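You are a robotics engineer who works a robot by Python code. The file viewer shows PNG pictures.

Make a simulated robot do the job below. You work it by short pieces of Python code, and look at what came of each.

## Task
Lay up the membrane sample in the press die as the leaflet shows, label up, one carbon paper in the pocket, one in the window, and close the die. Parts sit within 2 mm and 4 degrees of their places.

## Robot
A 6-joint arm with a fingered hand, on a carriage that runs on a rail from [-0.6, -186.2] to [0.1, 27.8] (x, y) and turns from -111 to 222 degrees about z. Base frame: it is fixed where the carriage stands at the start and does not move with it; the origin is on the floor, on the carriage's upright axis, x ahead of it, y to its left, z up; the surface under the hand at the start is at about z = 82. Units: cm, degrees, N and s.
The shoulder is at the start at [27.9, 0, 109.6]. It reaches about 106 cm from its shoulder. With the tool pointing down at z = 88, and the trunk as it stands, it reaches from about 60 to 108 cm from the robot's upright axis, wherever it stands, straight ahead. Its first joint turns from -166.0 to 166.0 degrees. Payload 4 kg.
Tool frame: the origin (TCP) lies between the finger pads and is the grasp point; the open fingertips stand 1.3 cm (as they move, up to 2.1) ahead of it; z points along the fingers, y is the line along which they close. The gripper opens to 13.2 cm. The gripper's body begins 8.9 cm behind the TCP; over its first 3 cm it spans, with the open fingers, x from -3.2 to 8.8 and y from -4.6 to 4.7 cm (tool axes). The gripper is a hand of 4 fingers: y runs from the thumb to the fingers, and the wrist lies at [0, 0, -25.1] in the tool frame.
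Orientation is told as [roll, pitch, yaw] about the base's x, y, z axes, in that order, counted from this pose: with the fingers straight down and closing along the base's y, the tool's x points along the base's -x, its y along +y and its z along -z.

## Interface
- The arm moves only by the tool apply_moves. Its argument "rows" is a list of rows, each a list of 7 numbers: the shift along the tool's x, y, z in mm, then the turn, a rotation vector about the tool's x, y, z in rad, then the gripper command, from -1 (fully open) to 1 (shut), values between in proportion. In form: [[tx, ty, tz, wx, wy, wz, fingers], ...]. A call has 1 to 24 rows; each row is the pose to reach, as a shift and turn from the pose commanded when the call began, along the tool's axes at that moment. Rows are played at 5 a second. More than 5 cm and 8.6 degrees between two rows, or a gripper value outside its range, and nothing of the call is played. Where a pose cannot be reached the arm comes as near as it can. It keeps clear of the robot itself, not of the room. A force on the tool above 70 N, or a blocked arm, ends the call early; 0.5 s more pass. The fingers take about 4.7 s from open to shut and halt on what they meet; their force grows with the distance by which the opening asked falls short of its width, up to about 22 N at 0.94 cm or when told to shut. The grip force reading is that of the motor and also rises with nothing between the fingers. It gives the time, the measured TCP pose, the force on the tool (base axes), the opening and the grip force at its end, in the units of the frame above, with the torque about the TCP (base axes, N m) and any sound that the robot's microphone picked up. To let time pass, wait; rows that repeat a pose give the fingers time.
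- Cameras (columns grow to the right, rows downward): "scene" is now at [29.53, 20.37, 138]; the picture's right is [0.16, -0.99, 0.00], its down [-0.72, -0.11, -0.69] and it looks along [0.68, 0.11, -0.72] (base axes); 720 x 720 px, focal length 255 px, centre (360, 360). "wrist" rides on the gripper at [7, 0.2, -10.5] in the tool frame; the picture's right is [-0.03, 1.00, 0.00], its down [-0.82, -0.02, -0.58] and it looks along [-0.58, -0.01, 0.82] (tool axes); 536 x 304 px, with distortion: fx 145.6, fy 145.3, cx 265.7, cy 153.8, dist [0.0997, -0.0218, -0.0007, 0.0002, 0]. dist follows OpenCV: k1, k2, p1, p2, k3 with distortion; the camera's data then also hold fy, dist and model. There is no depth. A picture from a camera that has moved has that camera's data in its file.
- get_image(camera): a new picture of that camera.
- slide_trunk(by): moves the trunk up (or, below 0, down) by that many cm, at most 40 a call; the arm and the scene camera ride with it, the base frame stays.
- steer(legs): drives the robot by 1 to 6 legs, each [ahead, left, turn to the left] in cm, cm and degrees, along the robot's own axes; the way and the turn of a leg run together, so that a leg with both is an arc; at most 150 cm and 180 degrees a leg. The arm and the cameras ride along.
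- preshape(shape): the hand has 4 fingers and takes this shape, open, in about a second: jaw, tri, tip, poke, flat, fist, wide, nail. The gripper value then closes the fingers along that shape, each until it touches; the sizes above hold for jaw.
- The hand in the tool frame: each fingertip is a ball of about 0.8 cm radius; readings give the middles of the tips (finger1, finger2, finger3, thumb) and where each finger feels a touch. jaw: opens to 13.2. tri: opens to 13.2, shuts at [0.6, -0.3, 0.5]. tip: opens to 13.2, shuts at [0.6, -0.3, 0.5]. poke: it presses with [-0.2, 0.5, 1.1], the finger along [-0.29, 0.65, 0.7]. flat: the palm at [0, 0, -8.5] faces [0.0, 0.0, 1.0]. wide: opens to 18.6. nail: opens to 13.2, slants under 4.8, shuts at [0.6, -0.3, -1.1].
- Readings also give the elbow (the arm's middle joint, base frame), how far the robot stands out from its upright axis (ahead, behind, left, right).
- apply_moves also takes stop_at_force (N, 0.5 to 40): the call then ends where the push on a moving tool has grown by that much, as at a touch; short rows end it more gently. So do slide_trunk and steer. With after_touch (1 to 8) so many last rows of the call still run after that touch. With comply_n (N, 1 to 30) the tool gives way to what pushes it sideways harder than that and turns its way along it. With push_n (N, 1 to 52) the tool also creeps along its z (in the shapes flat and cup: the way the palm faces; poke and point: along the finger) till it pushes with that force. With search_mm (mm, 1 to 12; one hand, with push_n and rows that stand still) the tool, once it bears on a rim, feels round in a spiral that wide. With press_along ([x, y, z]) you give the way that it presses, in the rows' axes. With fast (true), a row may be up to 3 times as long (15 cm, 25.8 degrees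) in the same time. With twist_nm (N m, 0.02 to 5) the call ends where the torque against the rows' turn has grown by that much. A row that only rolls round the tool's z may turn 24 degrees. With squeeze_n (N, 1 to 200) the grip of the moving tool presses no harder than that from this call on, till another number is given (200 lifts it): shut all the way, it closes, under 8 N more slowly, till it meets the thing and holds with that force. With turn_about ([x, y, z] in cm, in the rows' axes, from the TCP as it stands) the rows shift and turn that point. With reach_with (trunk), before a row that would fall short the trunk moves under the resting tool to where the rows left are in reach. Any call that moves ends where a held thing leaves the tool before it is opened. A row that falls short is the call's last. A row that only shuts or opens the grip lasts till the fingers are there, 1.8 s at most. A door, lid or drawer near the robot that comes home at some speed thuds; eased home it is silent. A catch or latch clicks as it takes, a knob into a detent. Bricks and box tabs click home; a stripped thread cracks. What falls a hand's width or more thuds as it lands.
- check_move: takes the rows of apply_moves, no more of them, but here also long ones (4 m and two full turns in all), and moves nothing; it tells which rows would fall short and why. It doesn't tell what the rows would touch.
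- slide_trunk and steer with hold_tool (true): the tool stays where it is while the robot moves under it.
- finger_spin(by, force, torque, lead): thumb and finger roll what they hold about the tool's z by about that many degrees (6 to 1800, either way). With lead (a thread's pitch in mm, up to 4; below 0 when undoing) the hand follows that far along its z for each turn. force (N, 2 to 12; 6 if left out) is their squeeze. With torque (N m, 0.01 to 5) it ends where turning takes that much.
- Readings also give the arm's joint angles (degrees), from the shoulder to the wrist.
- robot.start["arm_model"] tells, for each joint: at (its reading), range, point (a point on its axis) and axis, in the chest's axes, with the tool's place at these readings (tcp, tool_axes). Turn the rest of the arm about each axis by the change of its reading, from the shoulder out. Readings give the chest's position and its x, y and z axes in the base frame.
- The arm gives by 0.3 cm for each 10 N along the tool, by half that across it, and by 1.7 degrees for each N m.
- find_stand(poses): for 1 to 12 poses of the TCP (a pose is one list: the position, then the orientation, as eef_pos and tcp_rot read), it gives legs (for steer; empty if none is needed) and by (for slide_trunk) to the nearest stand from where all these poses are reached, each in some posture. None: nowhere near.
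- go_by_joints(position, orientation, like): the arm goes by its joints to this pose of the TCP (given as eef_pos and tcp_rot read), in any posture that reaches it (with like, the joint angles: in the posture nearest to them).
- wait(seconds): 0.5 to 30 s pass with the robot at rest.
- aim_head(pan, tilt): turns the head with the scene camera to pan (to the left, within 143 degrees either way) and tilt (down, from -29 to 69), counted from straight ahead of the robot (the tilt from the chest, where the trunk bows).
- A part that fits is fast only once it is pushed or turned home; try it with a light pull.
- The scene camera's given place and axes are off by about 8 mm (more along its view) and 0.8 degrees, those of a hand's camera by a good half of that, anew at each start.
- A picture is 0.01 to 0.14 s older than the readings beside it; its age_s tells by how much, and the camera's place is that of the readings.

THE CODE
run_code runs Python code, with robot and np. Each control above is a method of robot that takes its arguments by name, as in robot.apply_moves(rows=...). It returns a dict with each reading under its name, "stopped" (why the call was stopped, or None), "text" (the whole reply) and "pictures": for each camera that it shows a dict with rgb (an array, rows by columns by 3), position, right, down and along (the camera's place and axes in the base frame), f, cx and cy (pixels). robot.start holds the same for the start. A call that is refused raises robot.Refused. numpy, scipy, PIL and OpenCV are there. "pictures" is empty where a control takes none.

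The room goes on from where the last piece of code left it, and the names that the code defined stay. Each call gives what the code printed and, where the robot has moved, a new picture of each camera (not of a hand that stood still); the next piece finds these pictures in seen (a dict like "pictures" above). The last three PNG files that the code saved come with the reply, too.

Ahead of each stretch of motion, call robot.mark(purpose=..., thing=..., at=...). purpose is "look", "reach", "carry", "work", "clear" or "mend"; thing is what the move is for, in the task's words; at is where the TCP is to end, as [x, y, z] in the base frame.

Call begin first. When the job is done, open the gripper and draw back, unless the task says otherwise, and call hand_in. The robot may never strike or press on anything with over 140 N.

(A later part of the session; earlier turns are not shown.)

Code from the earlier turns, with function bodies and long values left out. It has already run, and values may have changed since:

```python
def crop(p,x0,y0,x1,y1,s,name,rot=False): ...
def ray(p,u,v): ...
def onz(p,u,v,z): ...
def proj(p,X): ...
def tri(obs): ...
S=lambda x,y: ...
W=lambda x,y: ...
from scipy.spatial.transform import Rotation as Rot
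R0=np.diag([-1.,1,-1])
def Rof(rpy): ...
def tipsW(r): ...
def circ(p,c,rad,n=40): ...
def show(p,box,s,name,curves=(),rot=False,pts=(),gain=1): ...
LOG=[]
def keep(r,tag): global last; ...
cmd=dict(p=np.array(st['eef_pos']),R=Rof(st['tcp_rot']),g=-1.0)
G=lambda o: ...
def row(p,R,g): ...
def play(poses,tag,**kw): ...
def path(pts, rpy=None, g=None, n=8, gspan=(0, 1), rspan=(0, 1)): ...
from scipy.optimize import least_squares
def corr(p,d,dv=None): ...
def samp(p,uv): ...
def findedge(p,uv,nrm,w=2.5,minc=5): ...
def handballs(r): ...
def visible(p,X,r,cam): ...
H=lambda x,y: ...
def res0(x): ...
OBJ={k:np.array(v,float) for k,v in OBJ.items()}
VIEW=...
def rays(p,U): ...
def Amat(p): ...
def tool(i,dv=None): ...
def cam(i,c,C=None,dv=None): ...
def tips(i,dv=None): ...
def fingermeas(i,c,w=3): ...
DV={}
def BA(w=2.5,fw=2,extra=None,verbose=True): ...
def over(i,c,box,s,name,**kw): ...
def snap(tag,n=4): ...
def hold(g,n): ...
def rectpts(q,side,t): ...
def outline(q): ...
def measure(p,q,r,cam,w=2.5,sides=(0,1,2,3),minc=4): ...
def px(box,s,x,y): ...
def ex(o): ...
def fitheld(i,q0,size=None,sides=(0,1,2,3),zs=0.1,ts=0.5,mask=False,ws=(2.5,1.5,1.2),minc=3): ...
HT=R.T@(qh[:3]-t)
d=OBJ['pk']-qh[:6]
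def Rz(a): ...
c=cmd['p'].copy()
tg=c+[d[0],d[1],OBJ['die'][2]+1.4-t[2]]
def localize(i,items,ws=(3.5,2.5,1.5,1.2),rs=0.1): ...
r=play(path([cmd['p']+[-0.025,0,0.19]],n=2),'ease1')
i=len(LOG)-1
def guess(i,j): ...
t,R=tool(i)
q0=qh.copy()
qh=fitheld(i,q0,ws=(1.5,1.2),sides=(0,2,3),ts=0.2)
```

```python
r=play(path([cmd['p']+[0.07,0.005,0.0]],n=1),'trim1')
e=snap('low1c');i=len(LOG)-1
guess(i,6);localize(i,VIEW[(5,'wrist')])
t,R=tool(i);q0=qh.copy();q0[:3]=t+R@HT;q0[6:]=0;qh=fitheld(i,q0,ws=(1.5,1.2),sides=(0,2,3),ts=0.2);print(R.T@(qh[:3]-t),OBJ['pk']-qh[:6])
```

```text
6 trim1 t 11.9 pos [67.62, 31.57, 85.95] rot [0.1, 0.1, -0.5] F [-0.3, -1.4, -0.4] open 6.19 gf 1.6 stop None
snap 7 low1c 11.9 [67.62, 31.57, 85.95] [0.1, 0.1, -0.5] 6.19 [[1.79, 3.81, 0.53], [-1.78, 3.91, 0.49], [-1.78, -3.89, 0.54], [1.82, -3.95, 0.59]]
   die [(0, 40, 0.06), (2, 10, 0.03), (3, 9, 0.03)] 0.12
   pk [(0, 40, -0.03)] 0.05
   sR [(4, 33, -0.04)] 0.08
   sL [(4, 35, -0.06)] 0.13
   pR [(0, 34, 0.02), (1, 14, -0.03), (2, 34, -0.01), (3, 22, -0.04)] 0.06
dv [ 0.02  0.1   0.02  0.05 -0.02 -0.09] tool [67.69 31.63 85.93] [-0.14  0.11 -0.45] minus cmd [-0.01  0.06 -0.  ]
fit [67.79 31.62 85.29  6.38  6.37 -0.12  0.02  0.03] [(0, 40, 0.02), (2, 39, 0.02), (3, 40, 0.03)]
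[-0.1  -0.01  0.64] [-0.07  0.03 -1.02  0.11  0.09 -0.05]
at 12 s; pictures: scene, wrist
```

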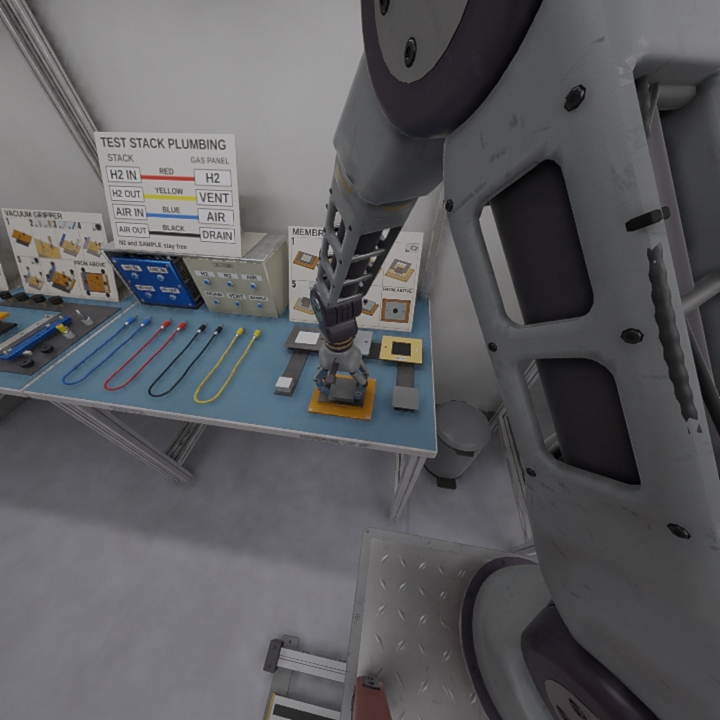

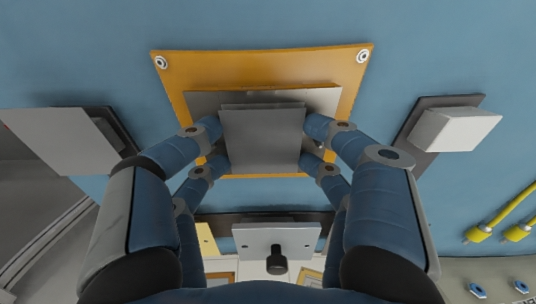

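```python
def look_low(tag,j,items,target,sides=(0,2,3)):
    global qh,i
    e=snap(tag);i=len(LOG)-1
    guess(i,j);localize(i,items)
    t,R=tool(i);q0=qh.copy();q0[:3]=t+R@HT;q0[6:]=0;qh=fitheld(i,q0,ws=(1.5,1.2),sides=sides,ts=0.2);d=target[:6]-qh[:6];print('in tool',R.T@(qh[:3]-t),'to go',d,last['joint angles'])
    return d
r=play(path([cmd['p']+[-0.04,0.015,0.0]],n=1),'trim1b')
d=look_low('low1d',7,VIEW[(5,'wrist')],OBJ['pk'])
for k in (5,6,7): print(LOG[k]['r']['joint angles'])
```

```text
7 trim1b t 12.2 pos [67.62, 31.57, 85.95] rot [0.1, 0.1, -0.5] F [-0.2, 0.7, 0.6] open 6.19 gf 2.3 stop None
snap 8 low1d 12.2 [67.62, 31.57, 85.95] [0.1, 0.1, -0.5] 6.19 [[1.79, 3.81, 0.53], [-1.78, 3.91, 0.49], [-1.78, -3.89, 0.54], [1.82, -3.95, 0.59]]
   die [(0, 40, 0.04), (2, 10, 0.03), (3, 9, -0.01)] 0.1
   pk [(0, 40, -0.02)] 0.05
   sR [(4, 33, -0.05)] 0.1
   sL [(4, 35, -0.06)] 0.11
   pR [(0, 34, -0.02), (1, 14, -0.05), (2, 34, -0.01), (3, 22, -0.04)] 0.07
dv [ 0.02  0.09  0.02  0.05 -0.01 -0.08] tool [67.69 31.64 85.94] [-0.14  0.1  -0.44] minus cmd [ 0.02  0.05 -0.  ]
fit [67.79 31.63 85.3   6.38  6.37 -0.1   0.01  0.02] [(0, 40, 0.01), (2, 39, 0.02), (3, 40, 0.01)]
in tool [-0.1  -0.01  0.64] to go [-0.07  0.02 -1.02  0.11  0.09 -0.07] [-38.5, 36.1, 0.0, 113.4, 0.0, 30.6, -51.0]
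[-38.5, 36.3, 0.0, 113.4, 0.1, 30.3, -51.1]
[-38.6, 36.0, 0.0, 113.6, 0.0, 30.4, -51.0]
[-38.5, 36.1, 0.0, 113.4, 0.0, 30.6, -51.0]
at 12 s; pictures: scene, wrist
```

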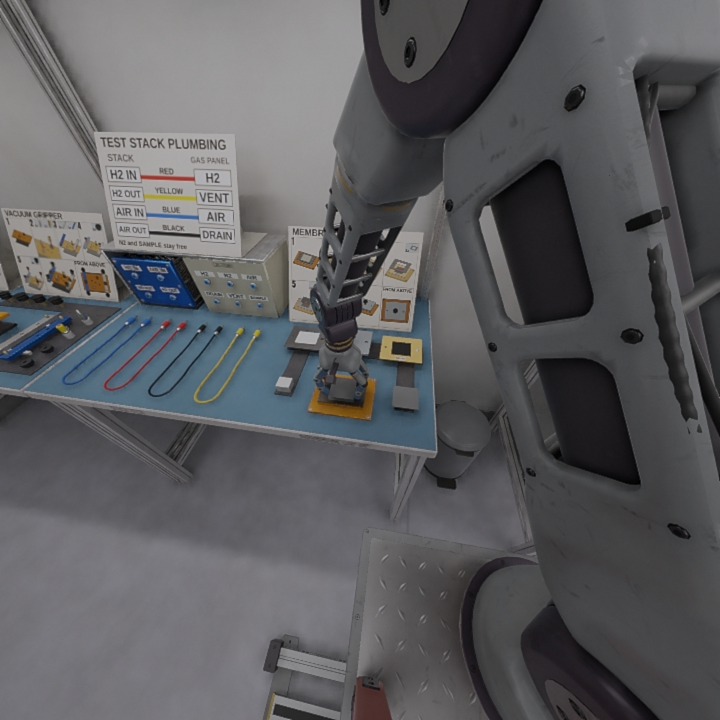

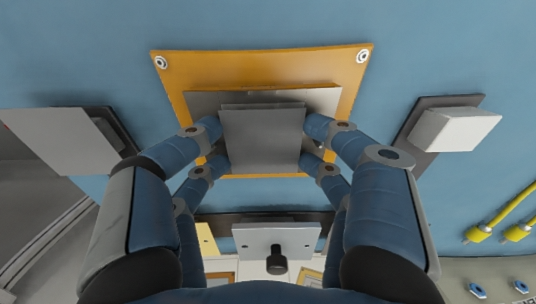

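```python
r=play(path([cmd['p']+[-0.05,0.01,-0.02]],n=1),'trim1c')
d=look_low('low1e',8,VIEW[(5,'wrist')],OBJ['pk'])
```

```text
8 trim1c t 12.6 pos [67.5, 31.5, 85.96] rot [0.1, 0.0, -0.5] F [-0.5, 0.1, 0.4] open 6.19 gf 2.1 stop None
snap 9 low1e 12.6 [67.5, 31.5, 85.96] [0.1, 0.0, -0.5] 6.19 [[1.79, 3.81, 0.53], [-1.78, 3.91, 0.49], [-1.78, -3.89, 0.54], [1.82, -3.95, 0.59]]
   die [(0, 32, 0.0), (2, 8, -0.03), (3, 9, -0.11)] 0.17
   pk [(0, 40, -0.04)] 0.15
   sR [(4, 33, -0.06)] 0.16
   sL [(4, 34, -0.0)] 0.08
   pR [(0, 35, 0.0), (1, 10, -0.09), (2, 35, 0.0), (3, 20, -0.02)] 0.07
dv [ 0.07  0.02 -0.09  0.02  0.    0.01] tool [67.59 31.62 85.95] [-0.07 -0.03 -0.45] minus cmd [-0.03  0.03  0.03]
fit [67.69 31.61 85.32  6.38  6.37 -0.12  0.01  0.01] [(0, 40, 0.02), (2, 39, 0.0), (3, 39, 0.0)]
in tool [-0.1  -0.01  0.64] to go [ 0.03  0.04 -1.04  0.11  0.09 -0.05] [-38.5, 36.1, 0.0, 113.5, 0.0, 30.5, -51.0]
at 13 s; pictures: scene, wrist
```

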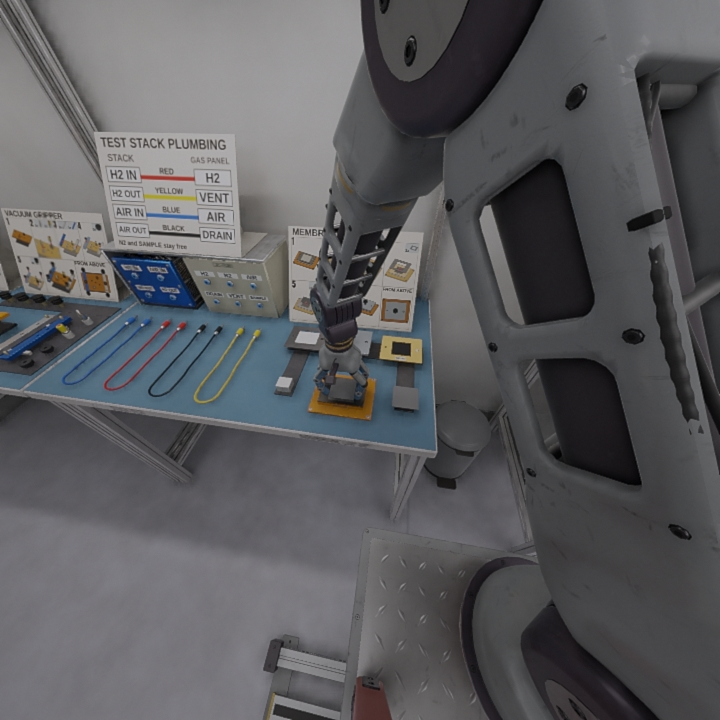

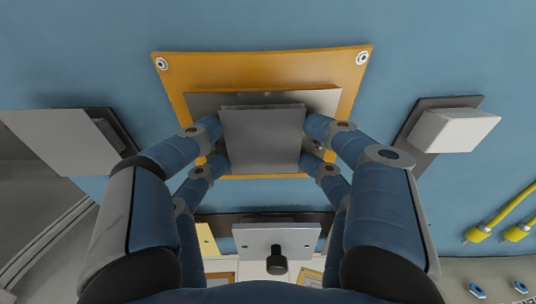

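```python
robot.mark(purpose='clear',thing='first carbon paper',at=[float(x) for x in cmd['p']])
r=play(hold(G(7.4),2),'release1');print(r.get('touch'),r.get('sound'))
e=snap('rel1');i=len(LOG)-1
guess(i,9);localize(i,['die','sR','sL','pR'])
q0=qh.copy();q0[2]=OBJ['die'][2];q0[6:]=0
q1=fitheld(i,q0,zs=0.02,ts=0.1);print(OBJ['pk']-q1[:6])
show(cam(i,'wrist'),(190,70,340,190),10,'a.png',gain=1.7)
show(cam(i,'wrist'),(190,70,340,190),10,'b.png',[outline(OBJ['pk'])],pts=fitheld.U,gain=1.7)
```

```text
9 release1 t 14.0 pos [67.5, 31.5, 85.96] rot [0.1, 0.0, -0.5] F [0.7, -0.5, -0.3] open 7.38 gf 0.1 stop None
None None
snap 10 rel1 14.0 [67.5, 31.5, 85.96] [0.1, 0.0, -0.5] 7.38 [[1.83, 4.47, 0.45], [-1.81, 4.4, 0.49], [-1.77, -4.53, 0.48], [1.77, -4.46, 0.57]]
   die [(0, 33, -0.05), (1, 33, -0.04), (2, 10, -0.03), (3, 10, -0.04)] 0.08
   sR [(4, 33, -0.07)] 0.12
   sL [(4, 34, -0.04)] 0.09
   pR [(0, 35, 0.03), (1, 9, 0.05), (2, 35, -0.01), (3, 20, -0.04)] 0.07
dv [ 0.07  0.02 -0.09 -0.01  0.02  0.01] tool [67.59 31.62 85.94] [-0.1   0.   -0.44] minus cmd [-0.03  0.03  0.03]
fit [67.65 31.58 84.34  6.38  6.37 -0.64 -0.   -0.07] [(0, 40, -0.15), (1, 40, -0.32), (2, 40, -0.06), (3, 32, -0.23)]
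[ 0.07  0.07 -0.06  0.11  0.09  0.47]
at 14 s; pictures: scene, wrist, a.png, b.png
```

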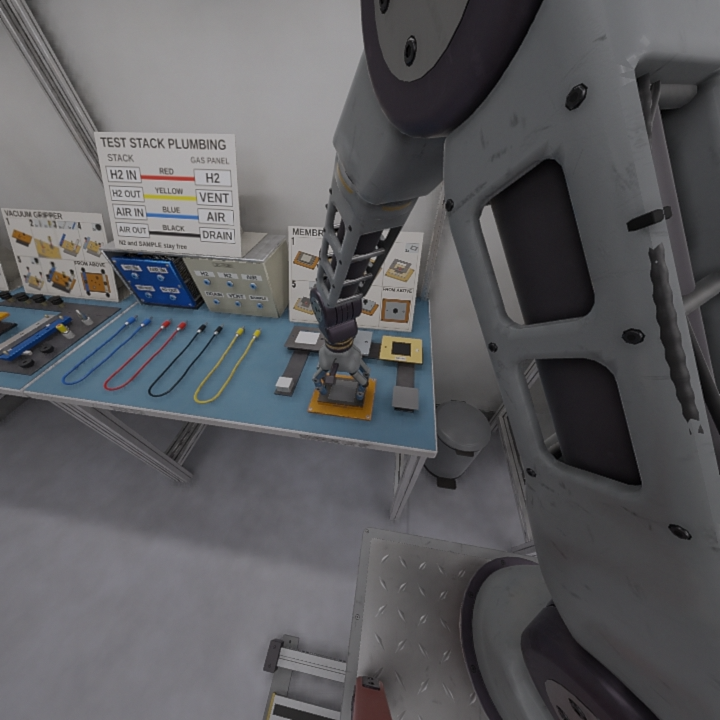

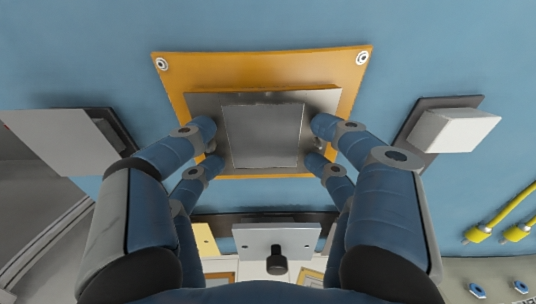

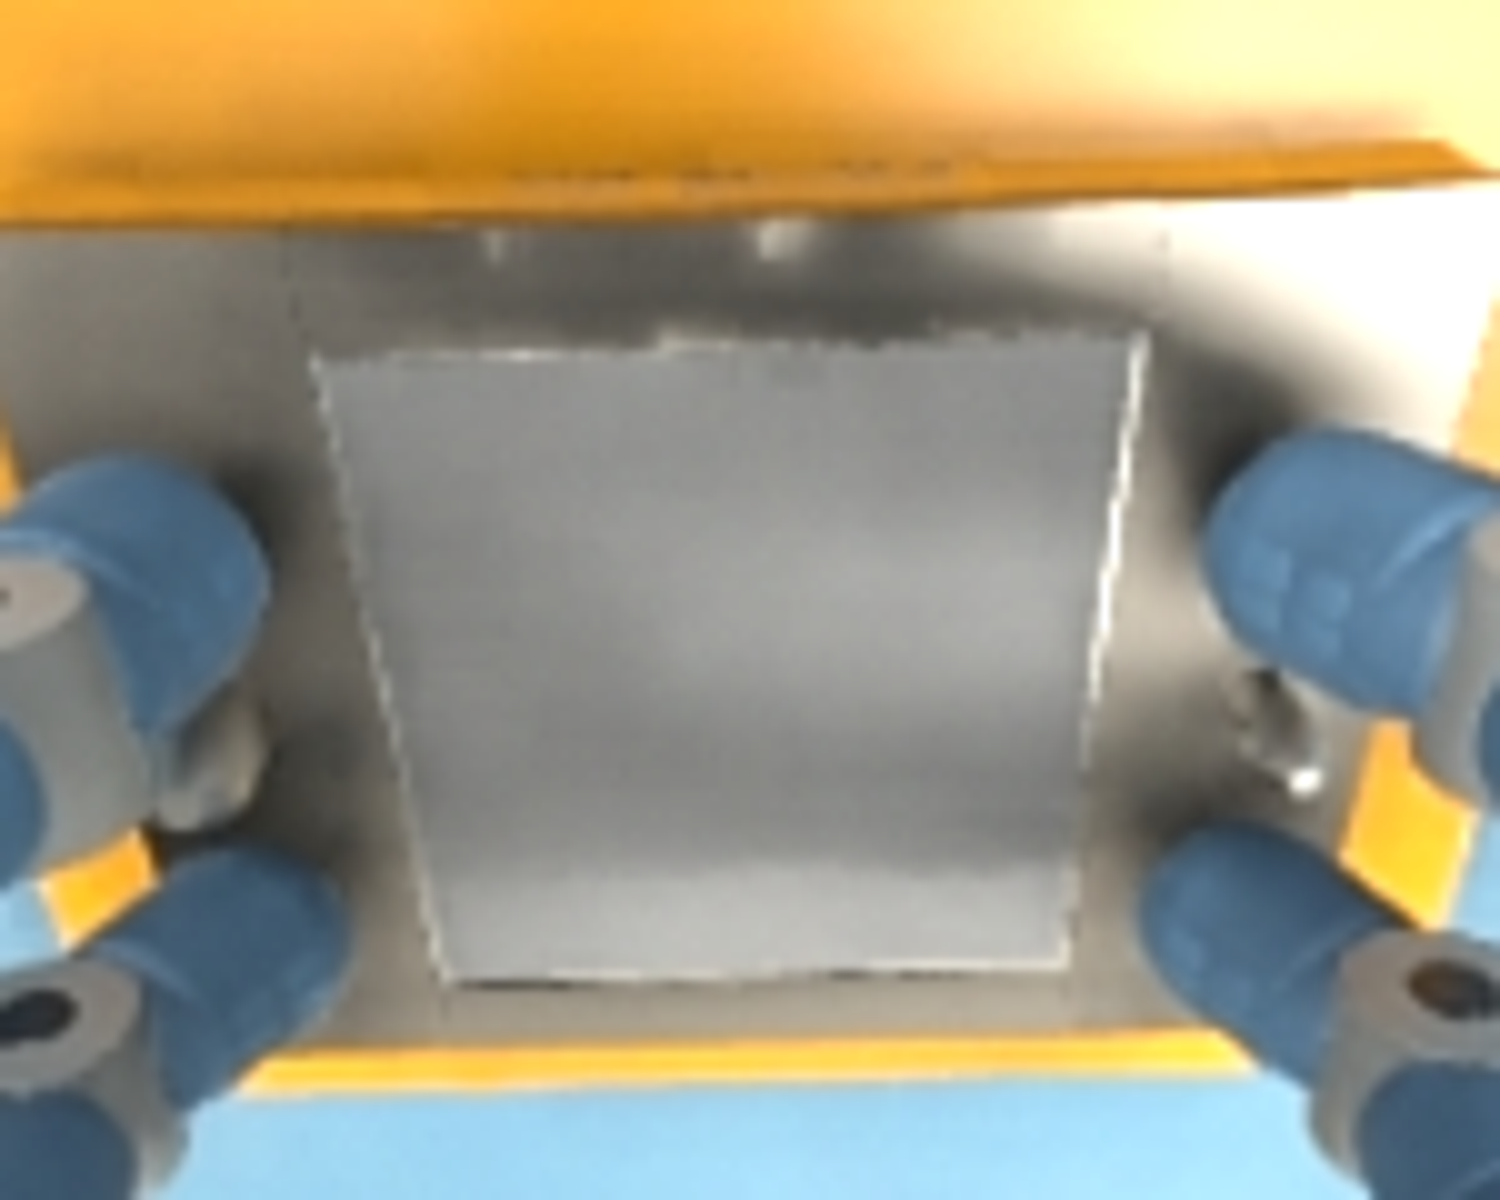

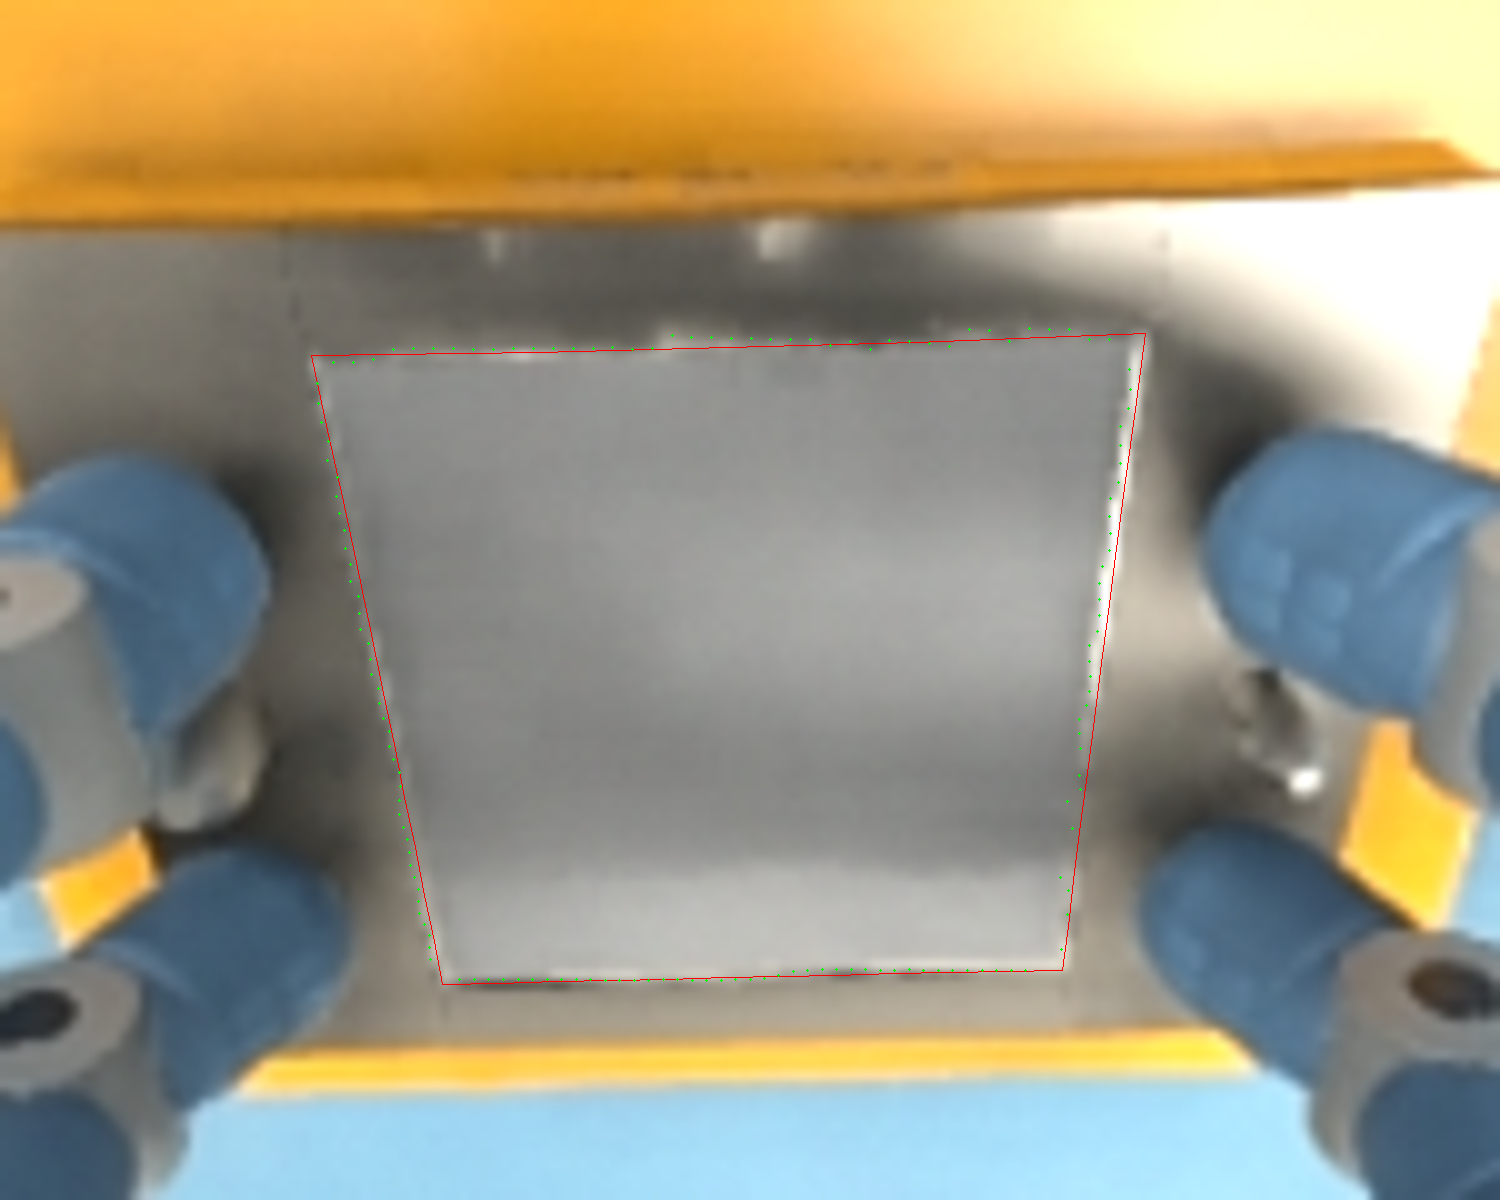

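```python
q=OBJ['mem'];robot.mark(purpose='reach',thing='membrane sample',at=[float(q[0]),float(q[1]),85.35])
c=cmd['p'].copy();tg=np.array([q[0],q[1],89.5])
r=play(path([c+[0,0,9],tg+[0,0,4],tg],[0,0,-0.3],-1,n=13,gspan=(0.15,0.95)),'tomem')
e=snap('hovermem');i=len(LOG)-1;guess(i,9)
show(cam(i,'wrist'),(160,60,370,200),8,'a.png',rot=True)
show(cam(i,'wrist'),(100,0,536,260),4,'b.png',[outline(OBJ[k]) for k in ('mem','top','fr')])
show(e['scene'],(290,350,400,430),12,'c.png',gain=1.4)
```

```text
10 tomem t 17.1 pos [84.83, 17.46, 89.34] rot [0.1, 0.1, -0.5] F [-0.6, -0.1, 0.3] open 12.33 gf 0.0 stop None
snap 11 hovermem 17.1 [84.83, 17.46, 89.34] [0.1, 0.1, -0.5] 12.33 [[1.81, 7.2, 0.47], [-1.77, 7.28, 0.45], [-1.78, -7.27, 0.42], [1.73, -7.09, 0.59]]
at 17 s; pictures: scene, wrist, a.png, b.png, c.png
```

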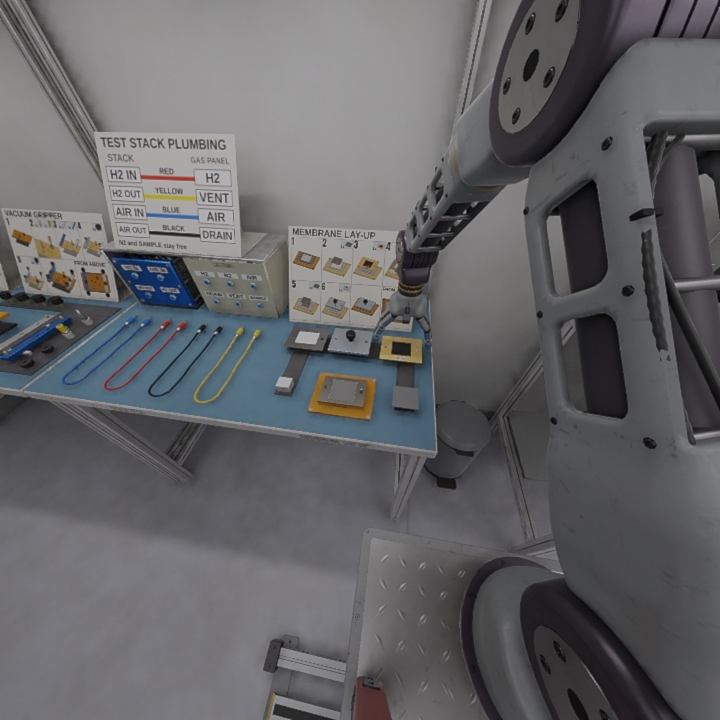

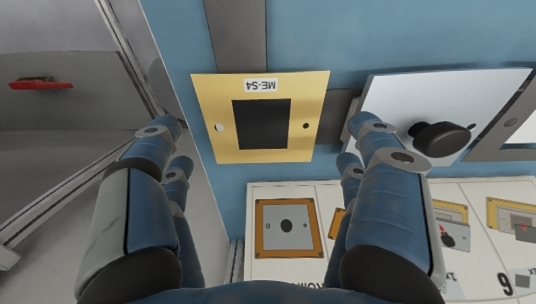

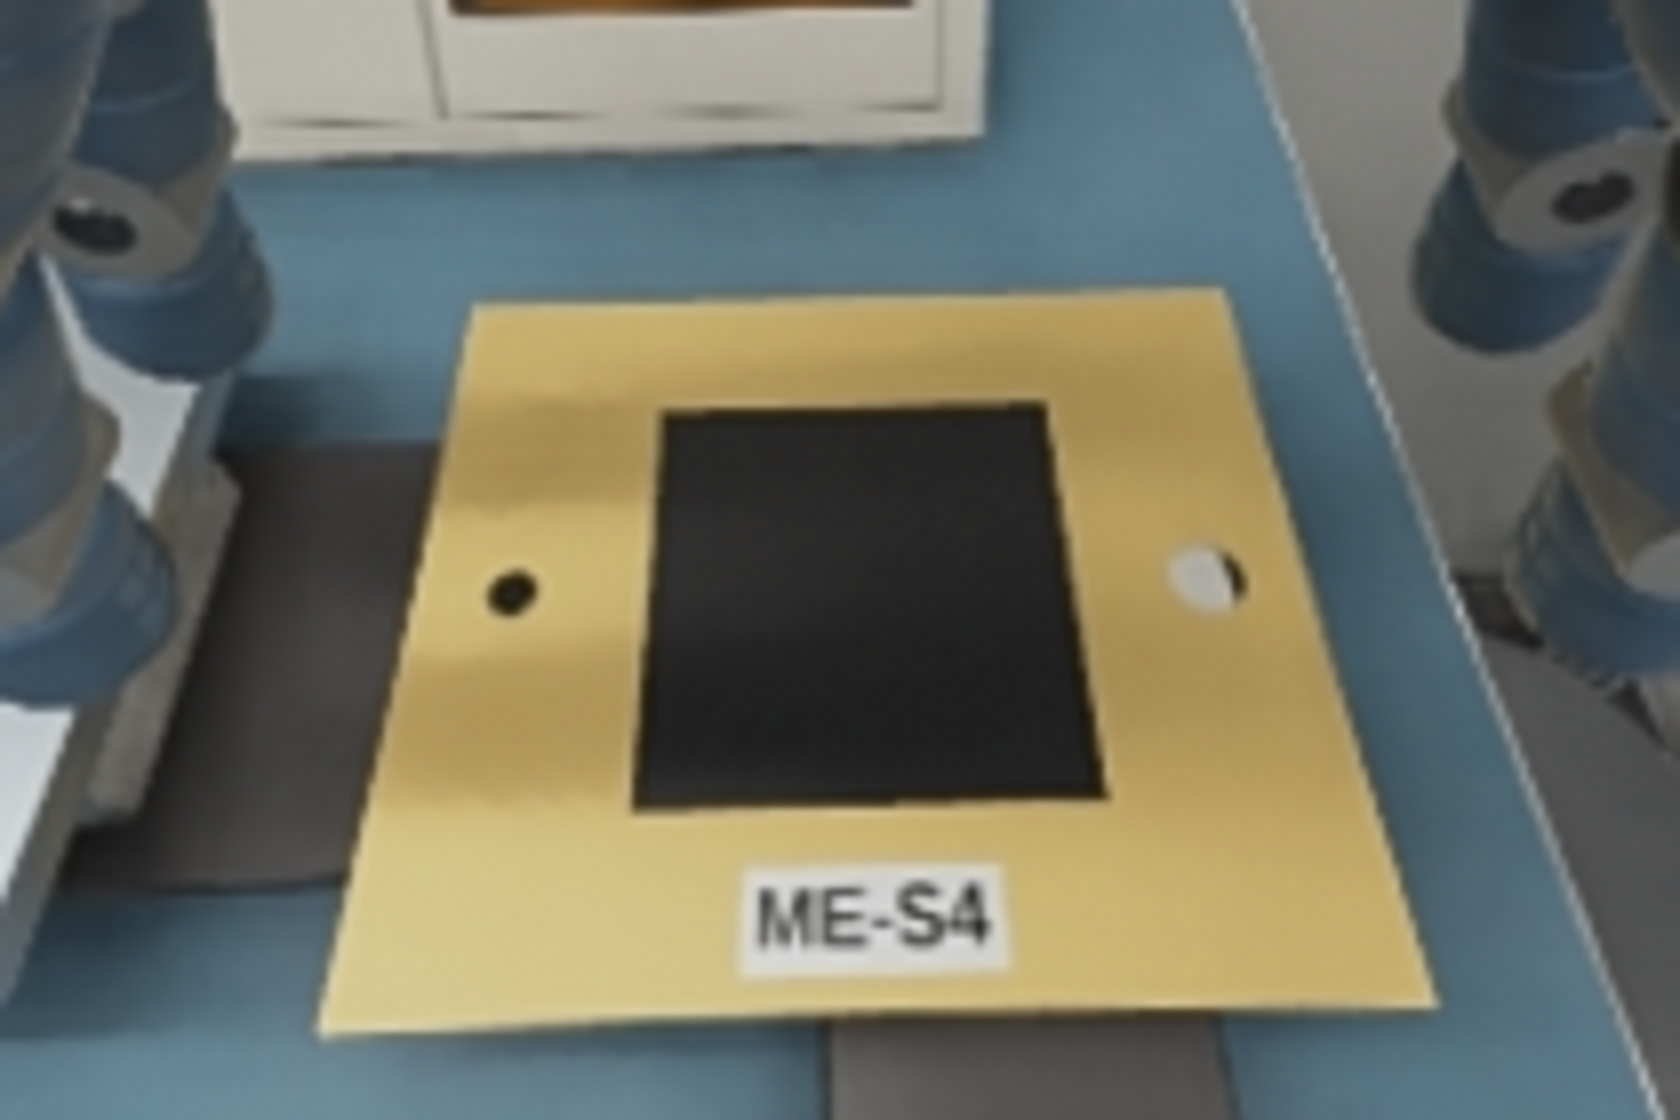

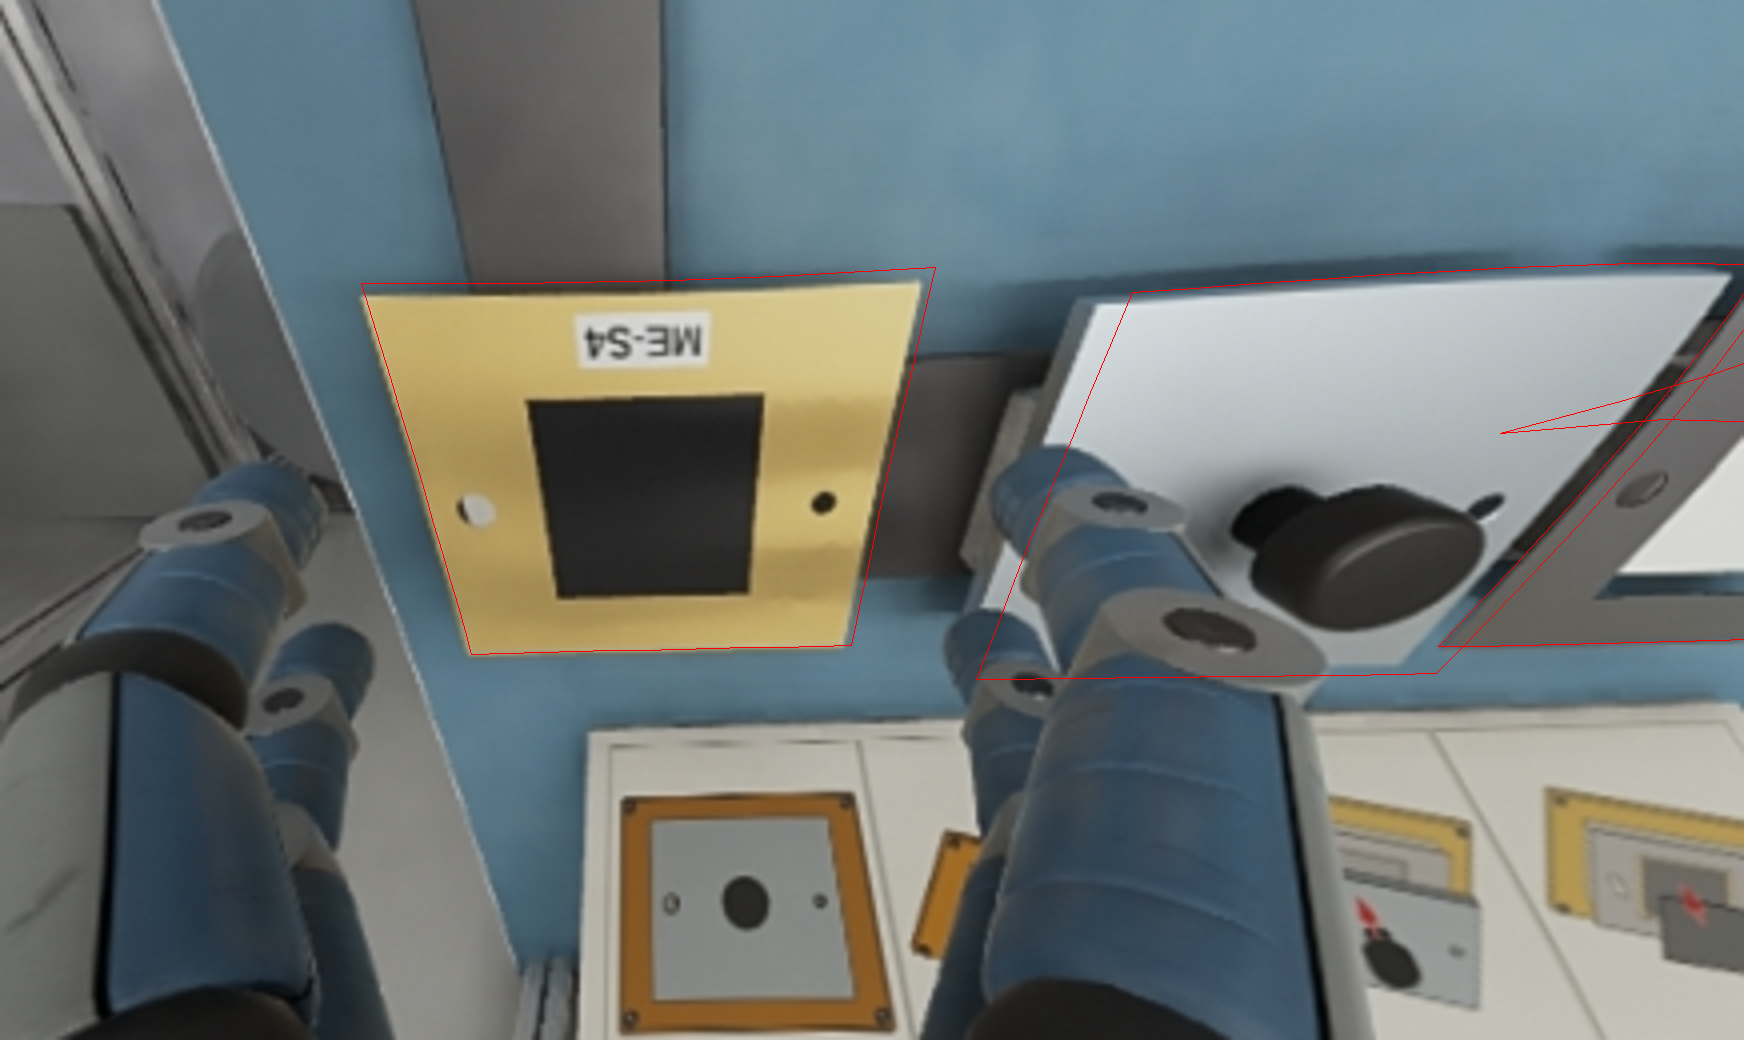

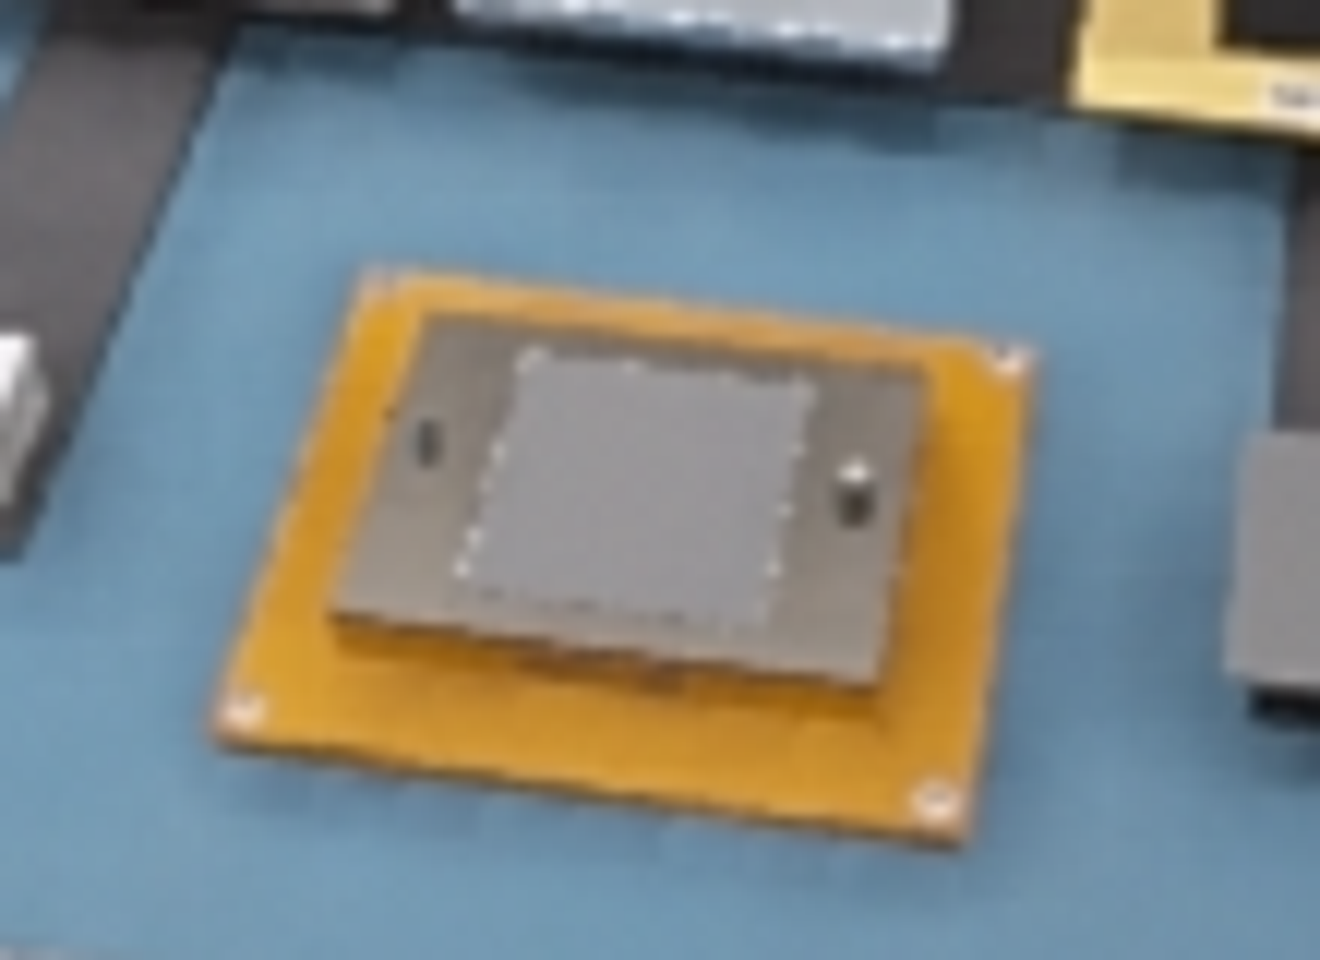

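```python
OBJ['mem']=np.array([85.0,17.45,84.72,10,12,-0.2])
OBJ['mw']=np.array([85.0,17.45,84.72,5.6,5.6,-0.2])
localize(11,['mem'])
p=cam(11,'wrist');cs=np.array([onz(p,*px((100,0),4,*q),84.72) for q in((526,401),(765,393),(749,594),(557,599))]);print(cs)
OBJ['mw'][3:5]=np.ptp(cs[:,0]),np.ptp(cs[:,1])
VIEW[(11,'wrist')]=['mem','mw'];VIEW[(0,'scene')]+=['mw'];VIEW[(2,'wrist')]+=[('mem',(0,3)),'mw']
def ex(o): return np.r_[(o['pk'][:2]-o['die'][:2])/0.02,(o['pL'][2]-o['pR'][2])/0.02,(o['sL'][2]-o['sR'][2])/0.02,(o['pk'][5]-o['die'][5])/0.02,(o['pL'][3:5]-o['pR'][3:5])/0.02,(o['mw'][[0,1,2,5]]-o['mem'][[0,1,2,5]])/0.02,(o['mem'][2]-o['pL'][2])/0.03,(o['fr'][2]-o['pL'][2])/0.03]
BA(w=2,verbose=None,extra=ex);BA(w=1.2,extra=ex,verbose=False)
t,R=tool(11);print('mem in tool',R.T@(OBJ['mem'][:3]-t),Rot.from_matrix(R@R0).as_euler('xyz',degrees=True))
p=cam(11,'wrist');print('holes',[onz(p,*px((100,0),4,*q),OBJ['mem'][2])-OBJ['mem'][:3] for q in((457,511),(496,511),(810,502),(836,502))])
print('tipL',tri([(cam(10,'wrist'),*px((190,70),10,1305,780)),(cam(1,'wrist'),*px((0,20),4.5,781,448)),(cam(2,'wrist'),*px((0,0),4.5,524,690))]))
print('tipR',tri([(cam(10,'wrist'),*px((190,70),10,182,806)),(cam(1,'wrist'),*px((0,20),4.5,382,449)),(cam(11,'scene'),*px((290,350),12,855,468))]))
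over(11,'wrist',(160,60,370,200),8,'a.png')
```

```text
mem [(0, 40, 0.02), (1, 40, 0.05), (2, 40, -0.04), (3, 40, -0.01)] 0.09
dv [-0.19  0.27 -0.02  0.03 -0.02  0.02] tool [84.81 17.64 89.45] [-0.19 -0.07 -0.37] minus cmd [-0.12  0.1  -0.05]
[[82.15 14.59 84.72]
 [82.12 20.34 84.72]
 [87.87 20.31 84.72]
 [87.88 14.53 84.72]]
wrist [ 0.17 -0.1   0.59 -0.28  0.42 -0.06] [0.03 0.03 0.06 0.09 0.09 0.09] scene [-1.08  0.02  0.04 -0.56  0.44  0.16] fr 0.8431247319227163
die [67.79 31.57 84.18  8.38 11.62 -0.22] [0.05 0.05 0.08 0.03 0.03 0.13]
fr [85.77 46.46 84.6  10.04 12.02 -0.18] [0.09 0.06 0.09 0.05 0.04 0.21]
mem [85.2  17.32 84.61 10.12 12.15 -0.28] [0.09 0.07 0.08 0.05 0.05 0.17]
mw [85.2  17.32 84.61  5.81  5.81 -0.28] [0.09 0.07 0.09 0.03 0.03 0.17]
pL [67.85 47.54 84.61  6.41  6.41 -0.16] [0.06 0.05 0.08 0.02 0.02 0.17]
pR [67.77 15.58 84.62  6.4   6.42  0.01] [0.07 0.07 0.08 0.02 0.02 0.19]
pk [67.78 31.58 84.16  6.52  6.5  -0.22] [0.05 0.05 0.08 0.03 0.02 0.13]
sL [62.02 38.87 82.66  0.82  0.    0.  ] [0.05 0.05 0.09 0.01 2.   2.  ]
sR [61.99 24.33 82.66  0.8  -0.   -0.  ] [0.06 0.06 0.09 0.01 2.   2.  ]
0 dv [ 0.02 -0.03 -0.03 -0.   -0.1   0.04] tool [ 62.45  41.42 113.52] minus cmd [ 0.02  0.   -0.01]
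1 dv [-0.04 -0.08  0.02  0.01  0.05  0.02] tool [67.57 46.88 92.45] minus cmd [ 0.07 -0.02 -0.05]
2 dv [ 0.11  0.05  0.04 -0.09  0.    0.01] tool [67.71 47.48 85.28] minus cmd [-0.09 -0.07 -0.02]
4 dv [ 0.11  0.03  0.    0.11  0.02 -0.04] tool [67.71 31.71 87.5 ] minus cmd [-0.01  0.02 -0.1 ]
5 dv [-0.11 -0.15 -0.09 -0.01  0.01 -0.01] tool [67.69 31.61 85.82] minus cmd [0.03 0.04 0.07]
11 dv [-0.08  0.15  0.06  0.03 -0.    0.  ] tool [84.92 17.51 89.53] minus cmd [-0.01 -0.03  0.03]
mem in tool [-0.28 -0.17  4.93] [-0.18 -0.06 -0.39]
holes [array([-0.04, -5.26,  0.  ]), array([-0.02, -4.21,  0.  ]), array([-0.04,  4.37,  0.  ]), array([-0.01,  5.07,  0.  ])]
tipL (array([67.71, 36.33, 85.56]), [0.1, 0.04, 0.09])
tipR (array([67.79, 26.92, 85.6 ]), [0.06, 0.08, 0.12])
at 17 s; pictures: a.png
```

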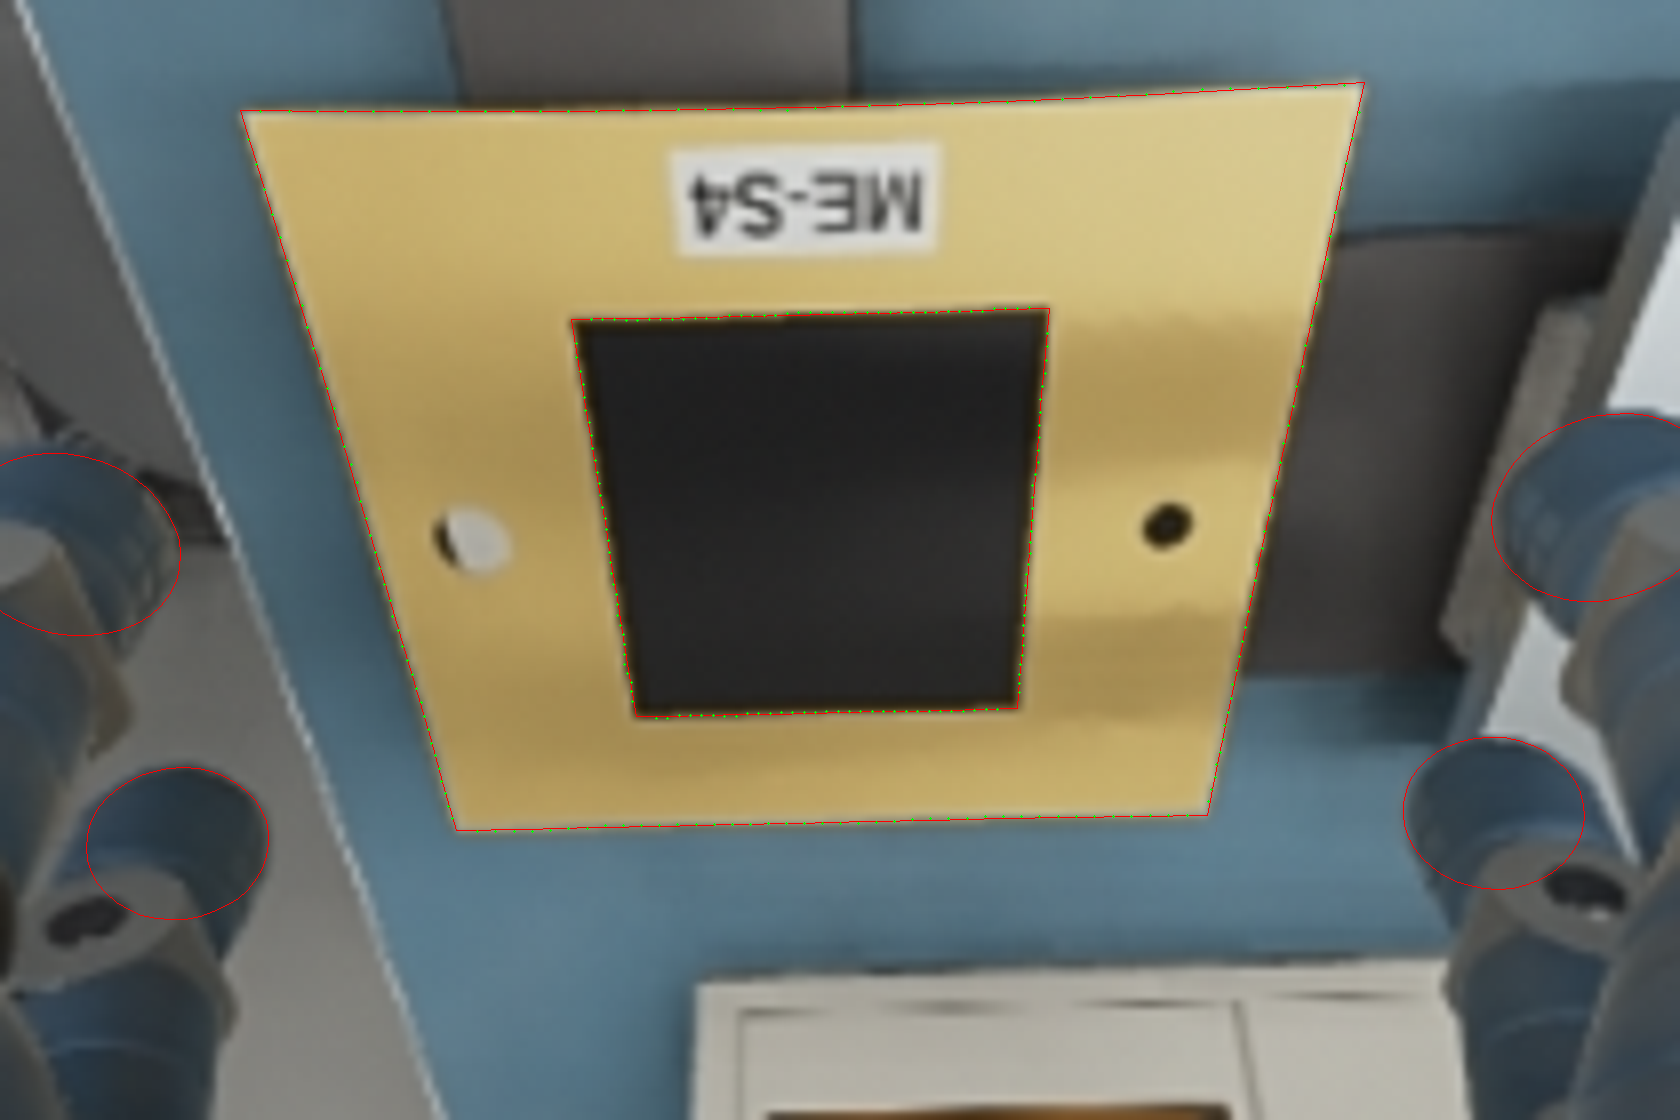

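```python
c=cmd['p'].copy();tg=c+[0.27,-0.19,-4.24]
r=play(path([tg+[0,0,2.5],tg],Rz(0.1)@cmd['R'],n=6),'downmem');print(r.get('touch'))
e=snap('atmem');i=len(LOG)-1;guess(i,11);localize(i,['mem','mw'])
t,R=tool(i);print('mem in tool',R.T@(OBJ['mem'][:3]-t))
show(cam(i,'wrist'),(120,60,420,220),6,'a.png',localize.C,pts=localize.U)
```

```text
11 downmem t 18.8 pos [85.2, 17.34, 85.23] rot [0.1, 0.1, -0.5] F [-0.4, -0.4, -1.3] open 13.18 gf 0.0 stop None
None
snap 12 atmem 18.8 [85.2, 17.34, 85.23] [0.1, 0.1, -0.5] 13.18 [[1.87, 7.41, 0.49], [-1.79, 7.41, 0.54], [-1.8, -7.48, 0.48], [1.85, -7.32, 0.64]]
   mem [(0, 40, 0.06), (1, 40, -0.03), (2, 37, 0.07), (3, 40, 0.04)] 0.08
   mw [(0, 40, -0.06), (1, 40, 0.02), (2, 40, -0.18), (3, 40, -0.13)] 0.11
dv [-0.02 -0.04  0.04 -0.02  0.01  0.03] tool [85.23 17.29 85.27] [-0.16 -0.01 -0.39] minus cmd [ 0.03 -0.05  0.01]
mem in tool [0.03 0.03 0.66]
at 19 s; pictures: scene, wrist, a.png
```

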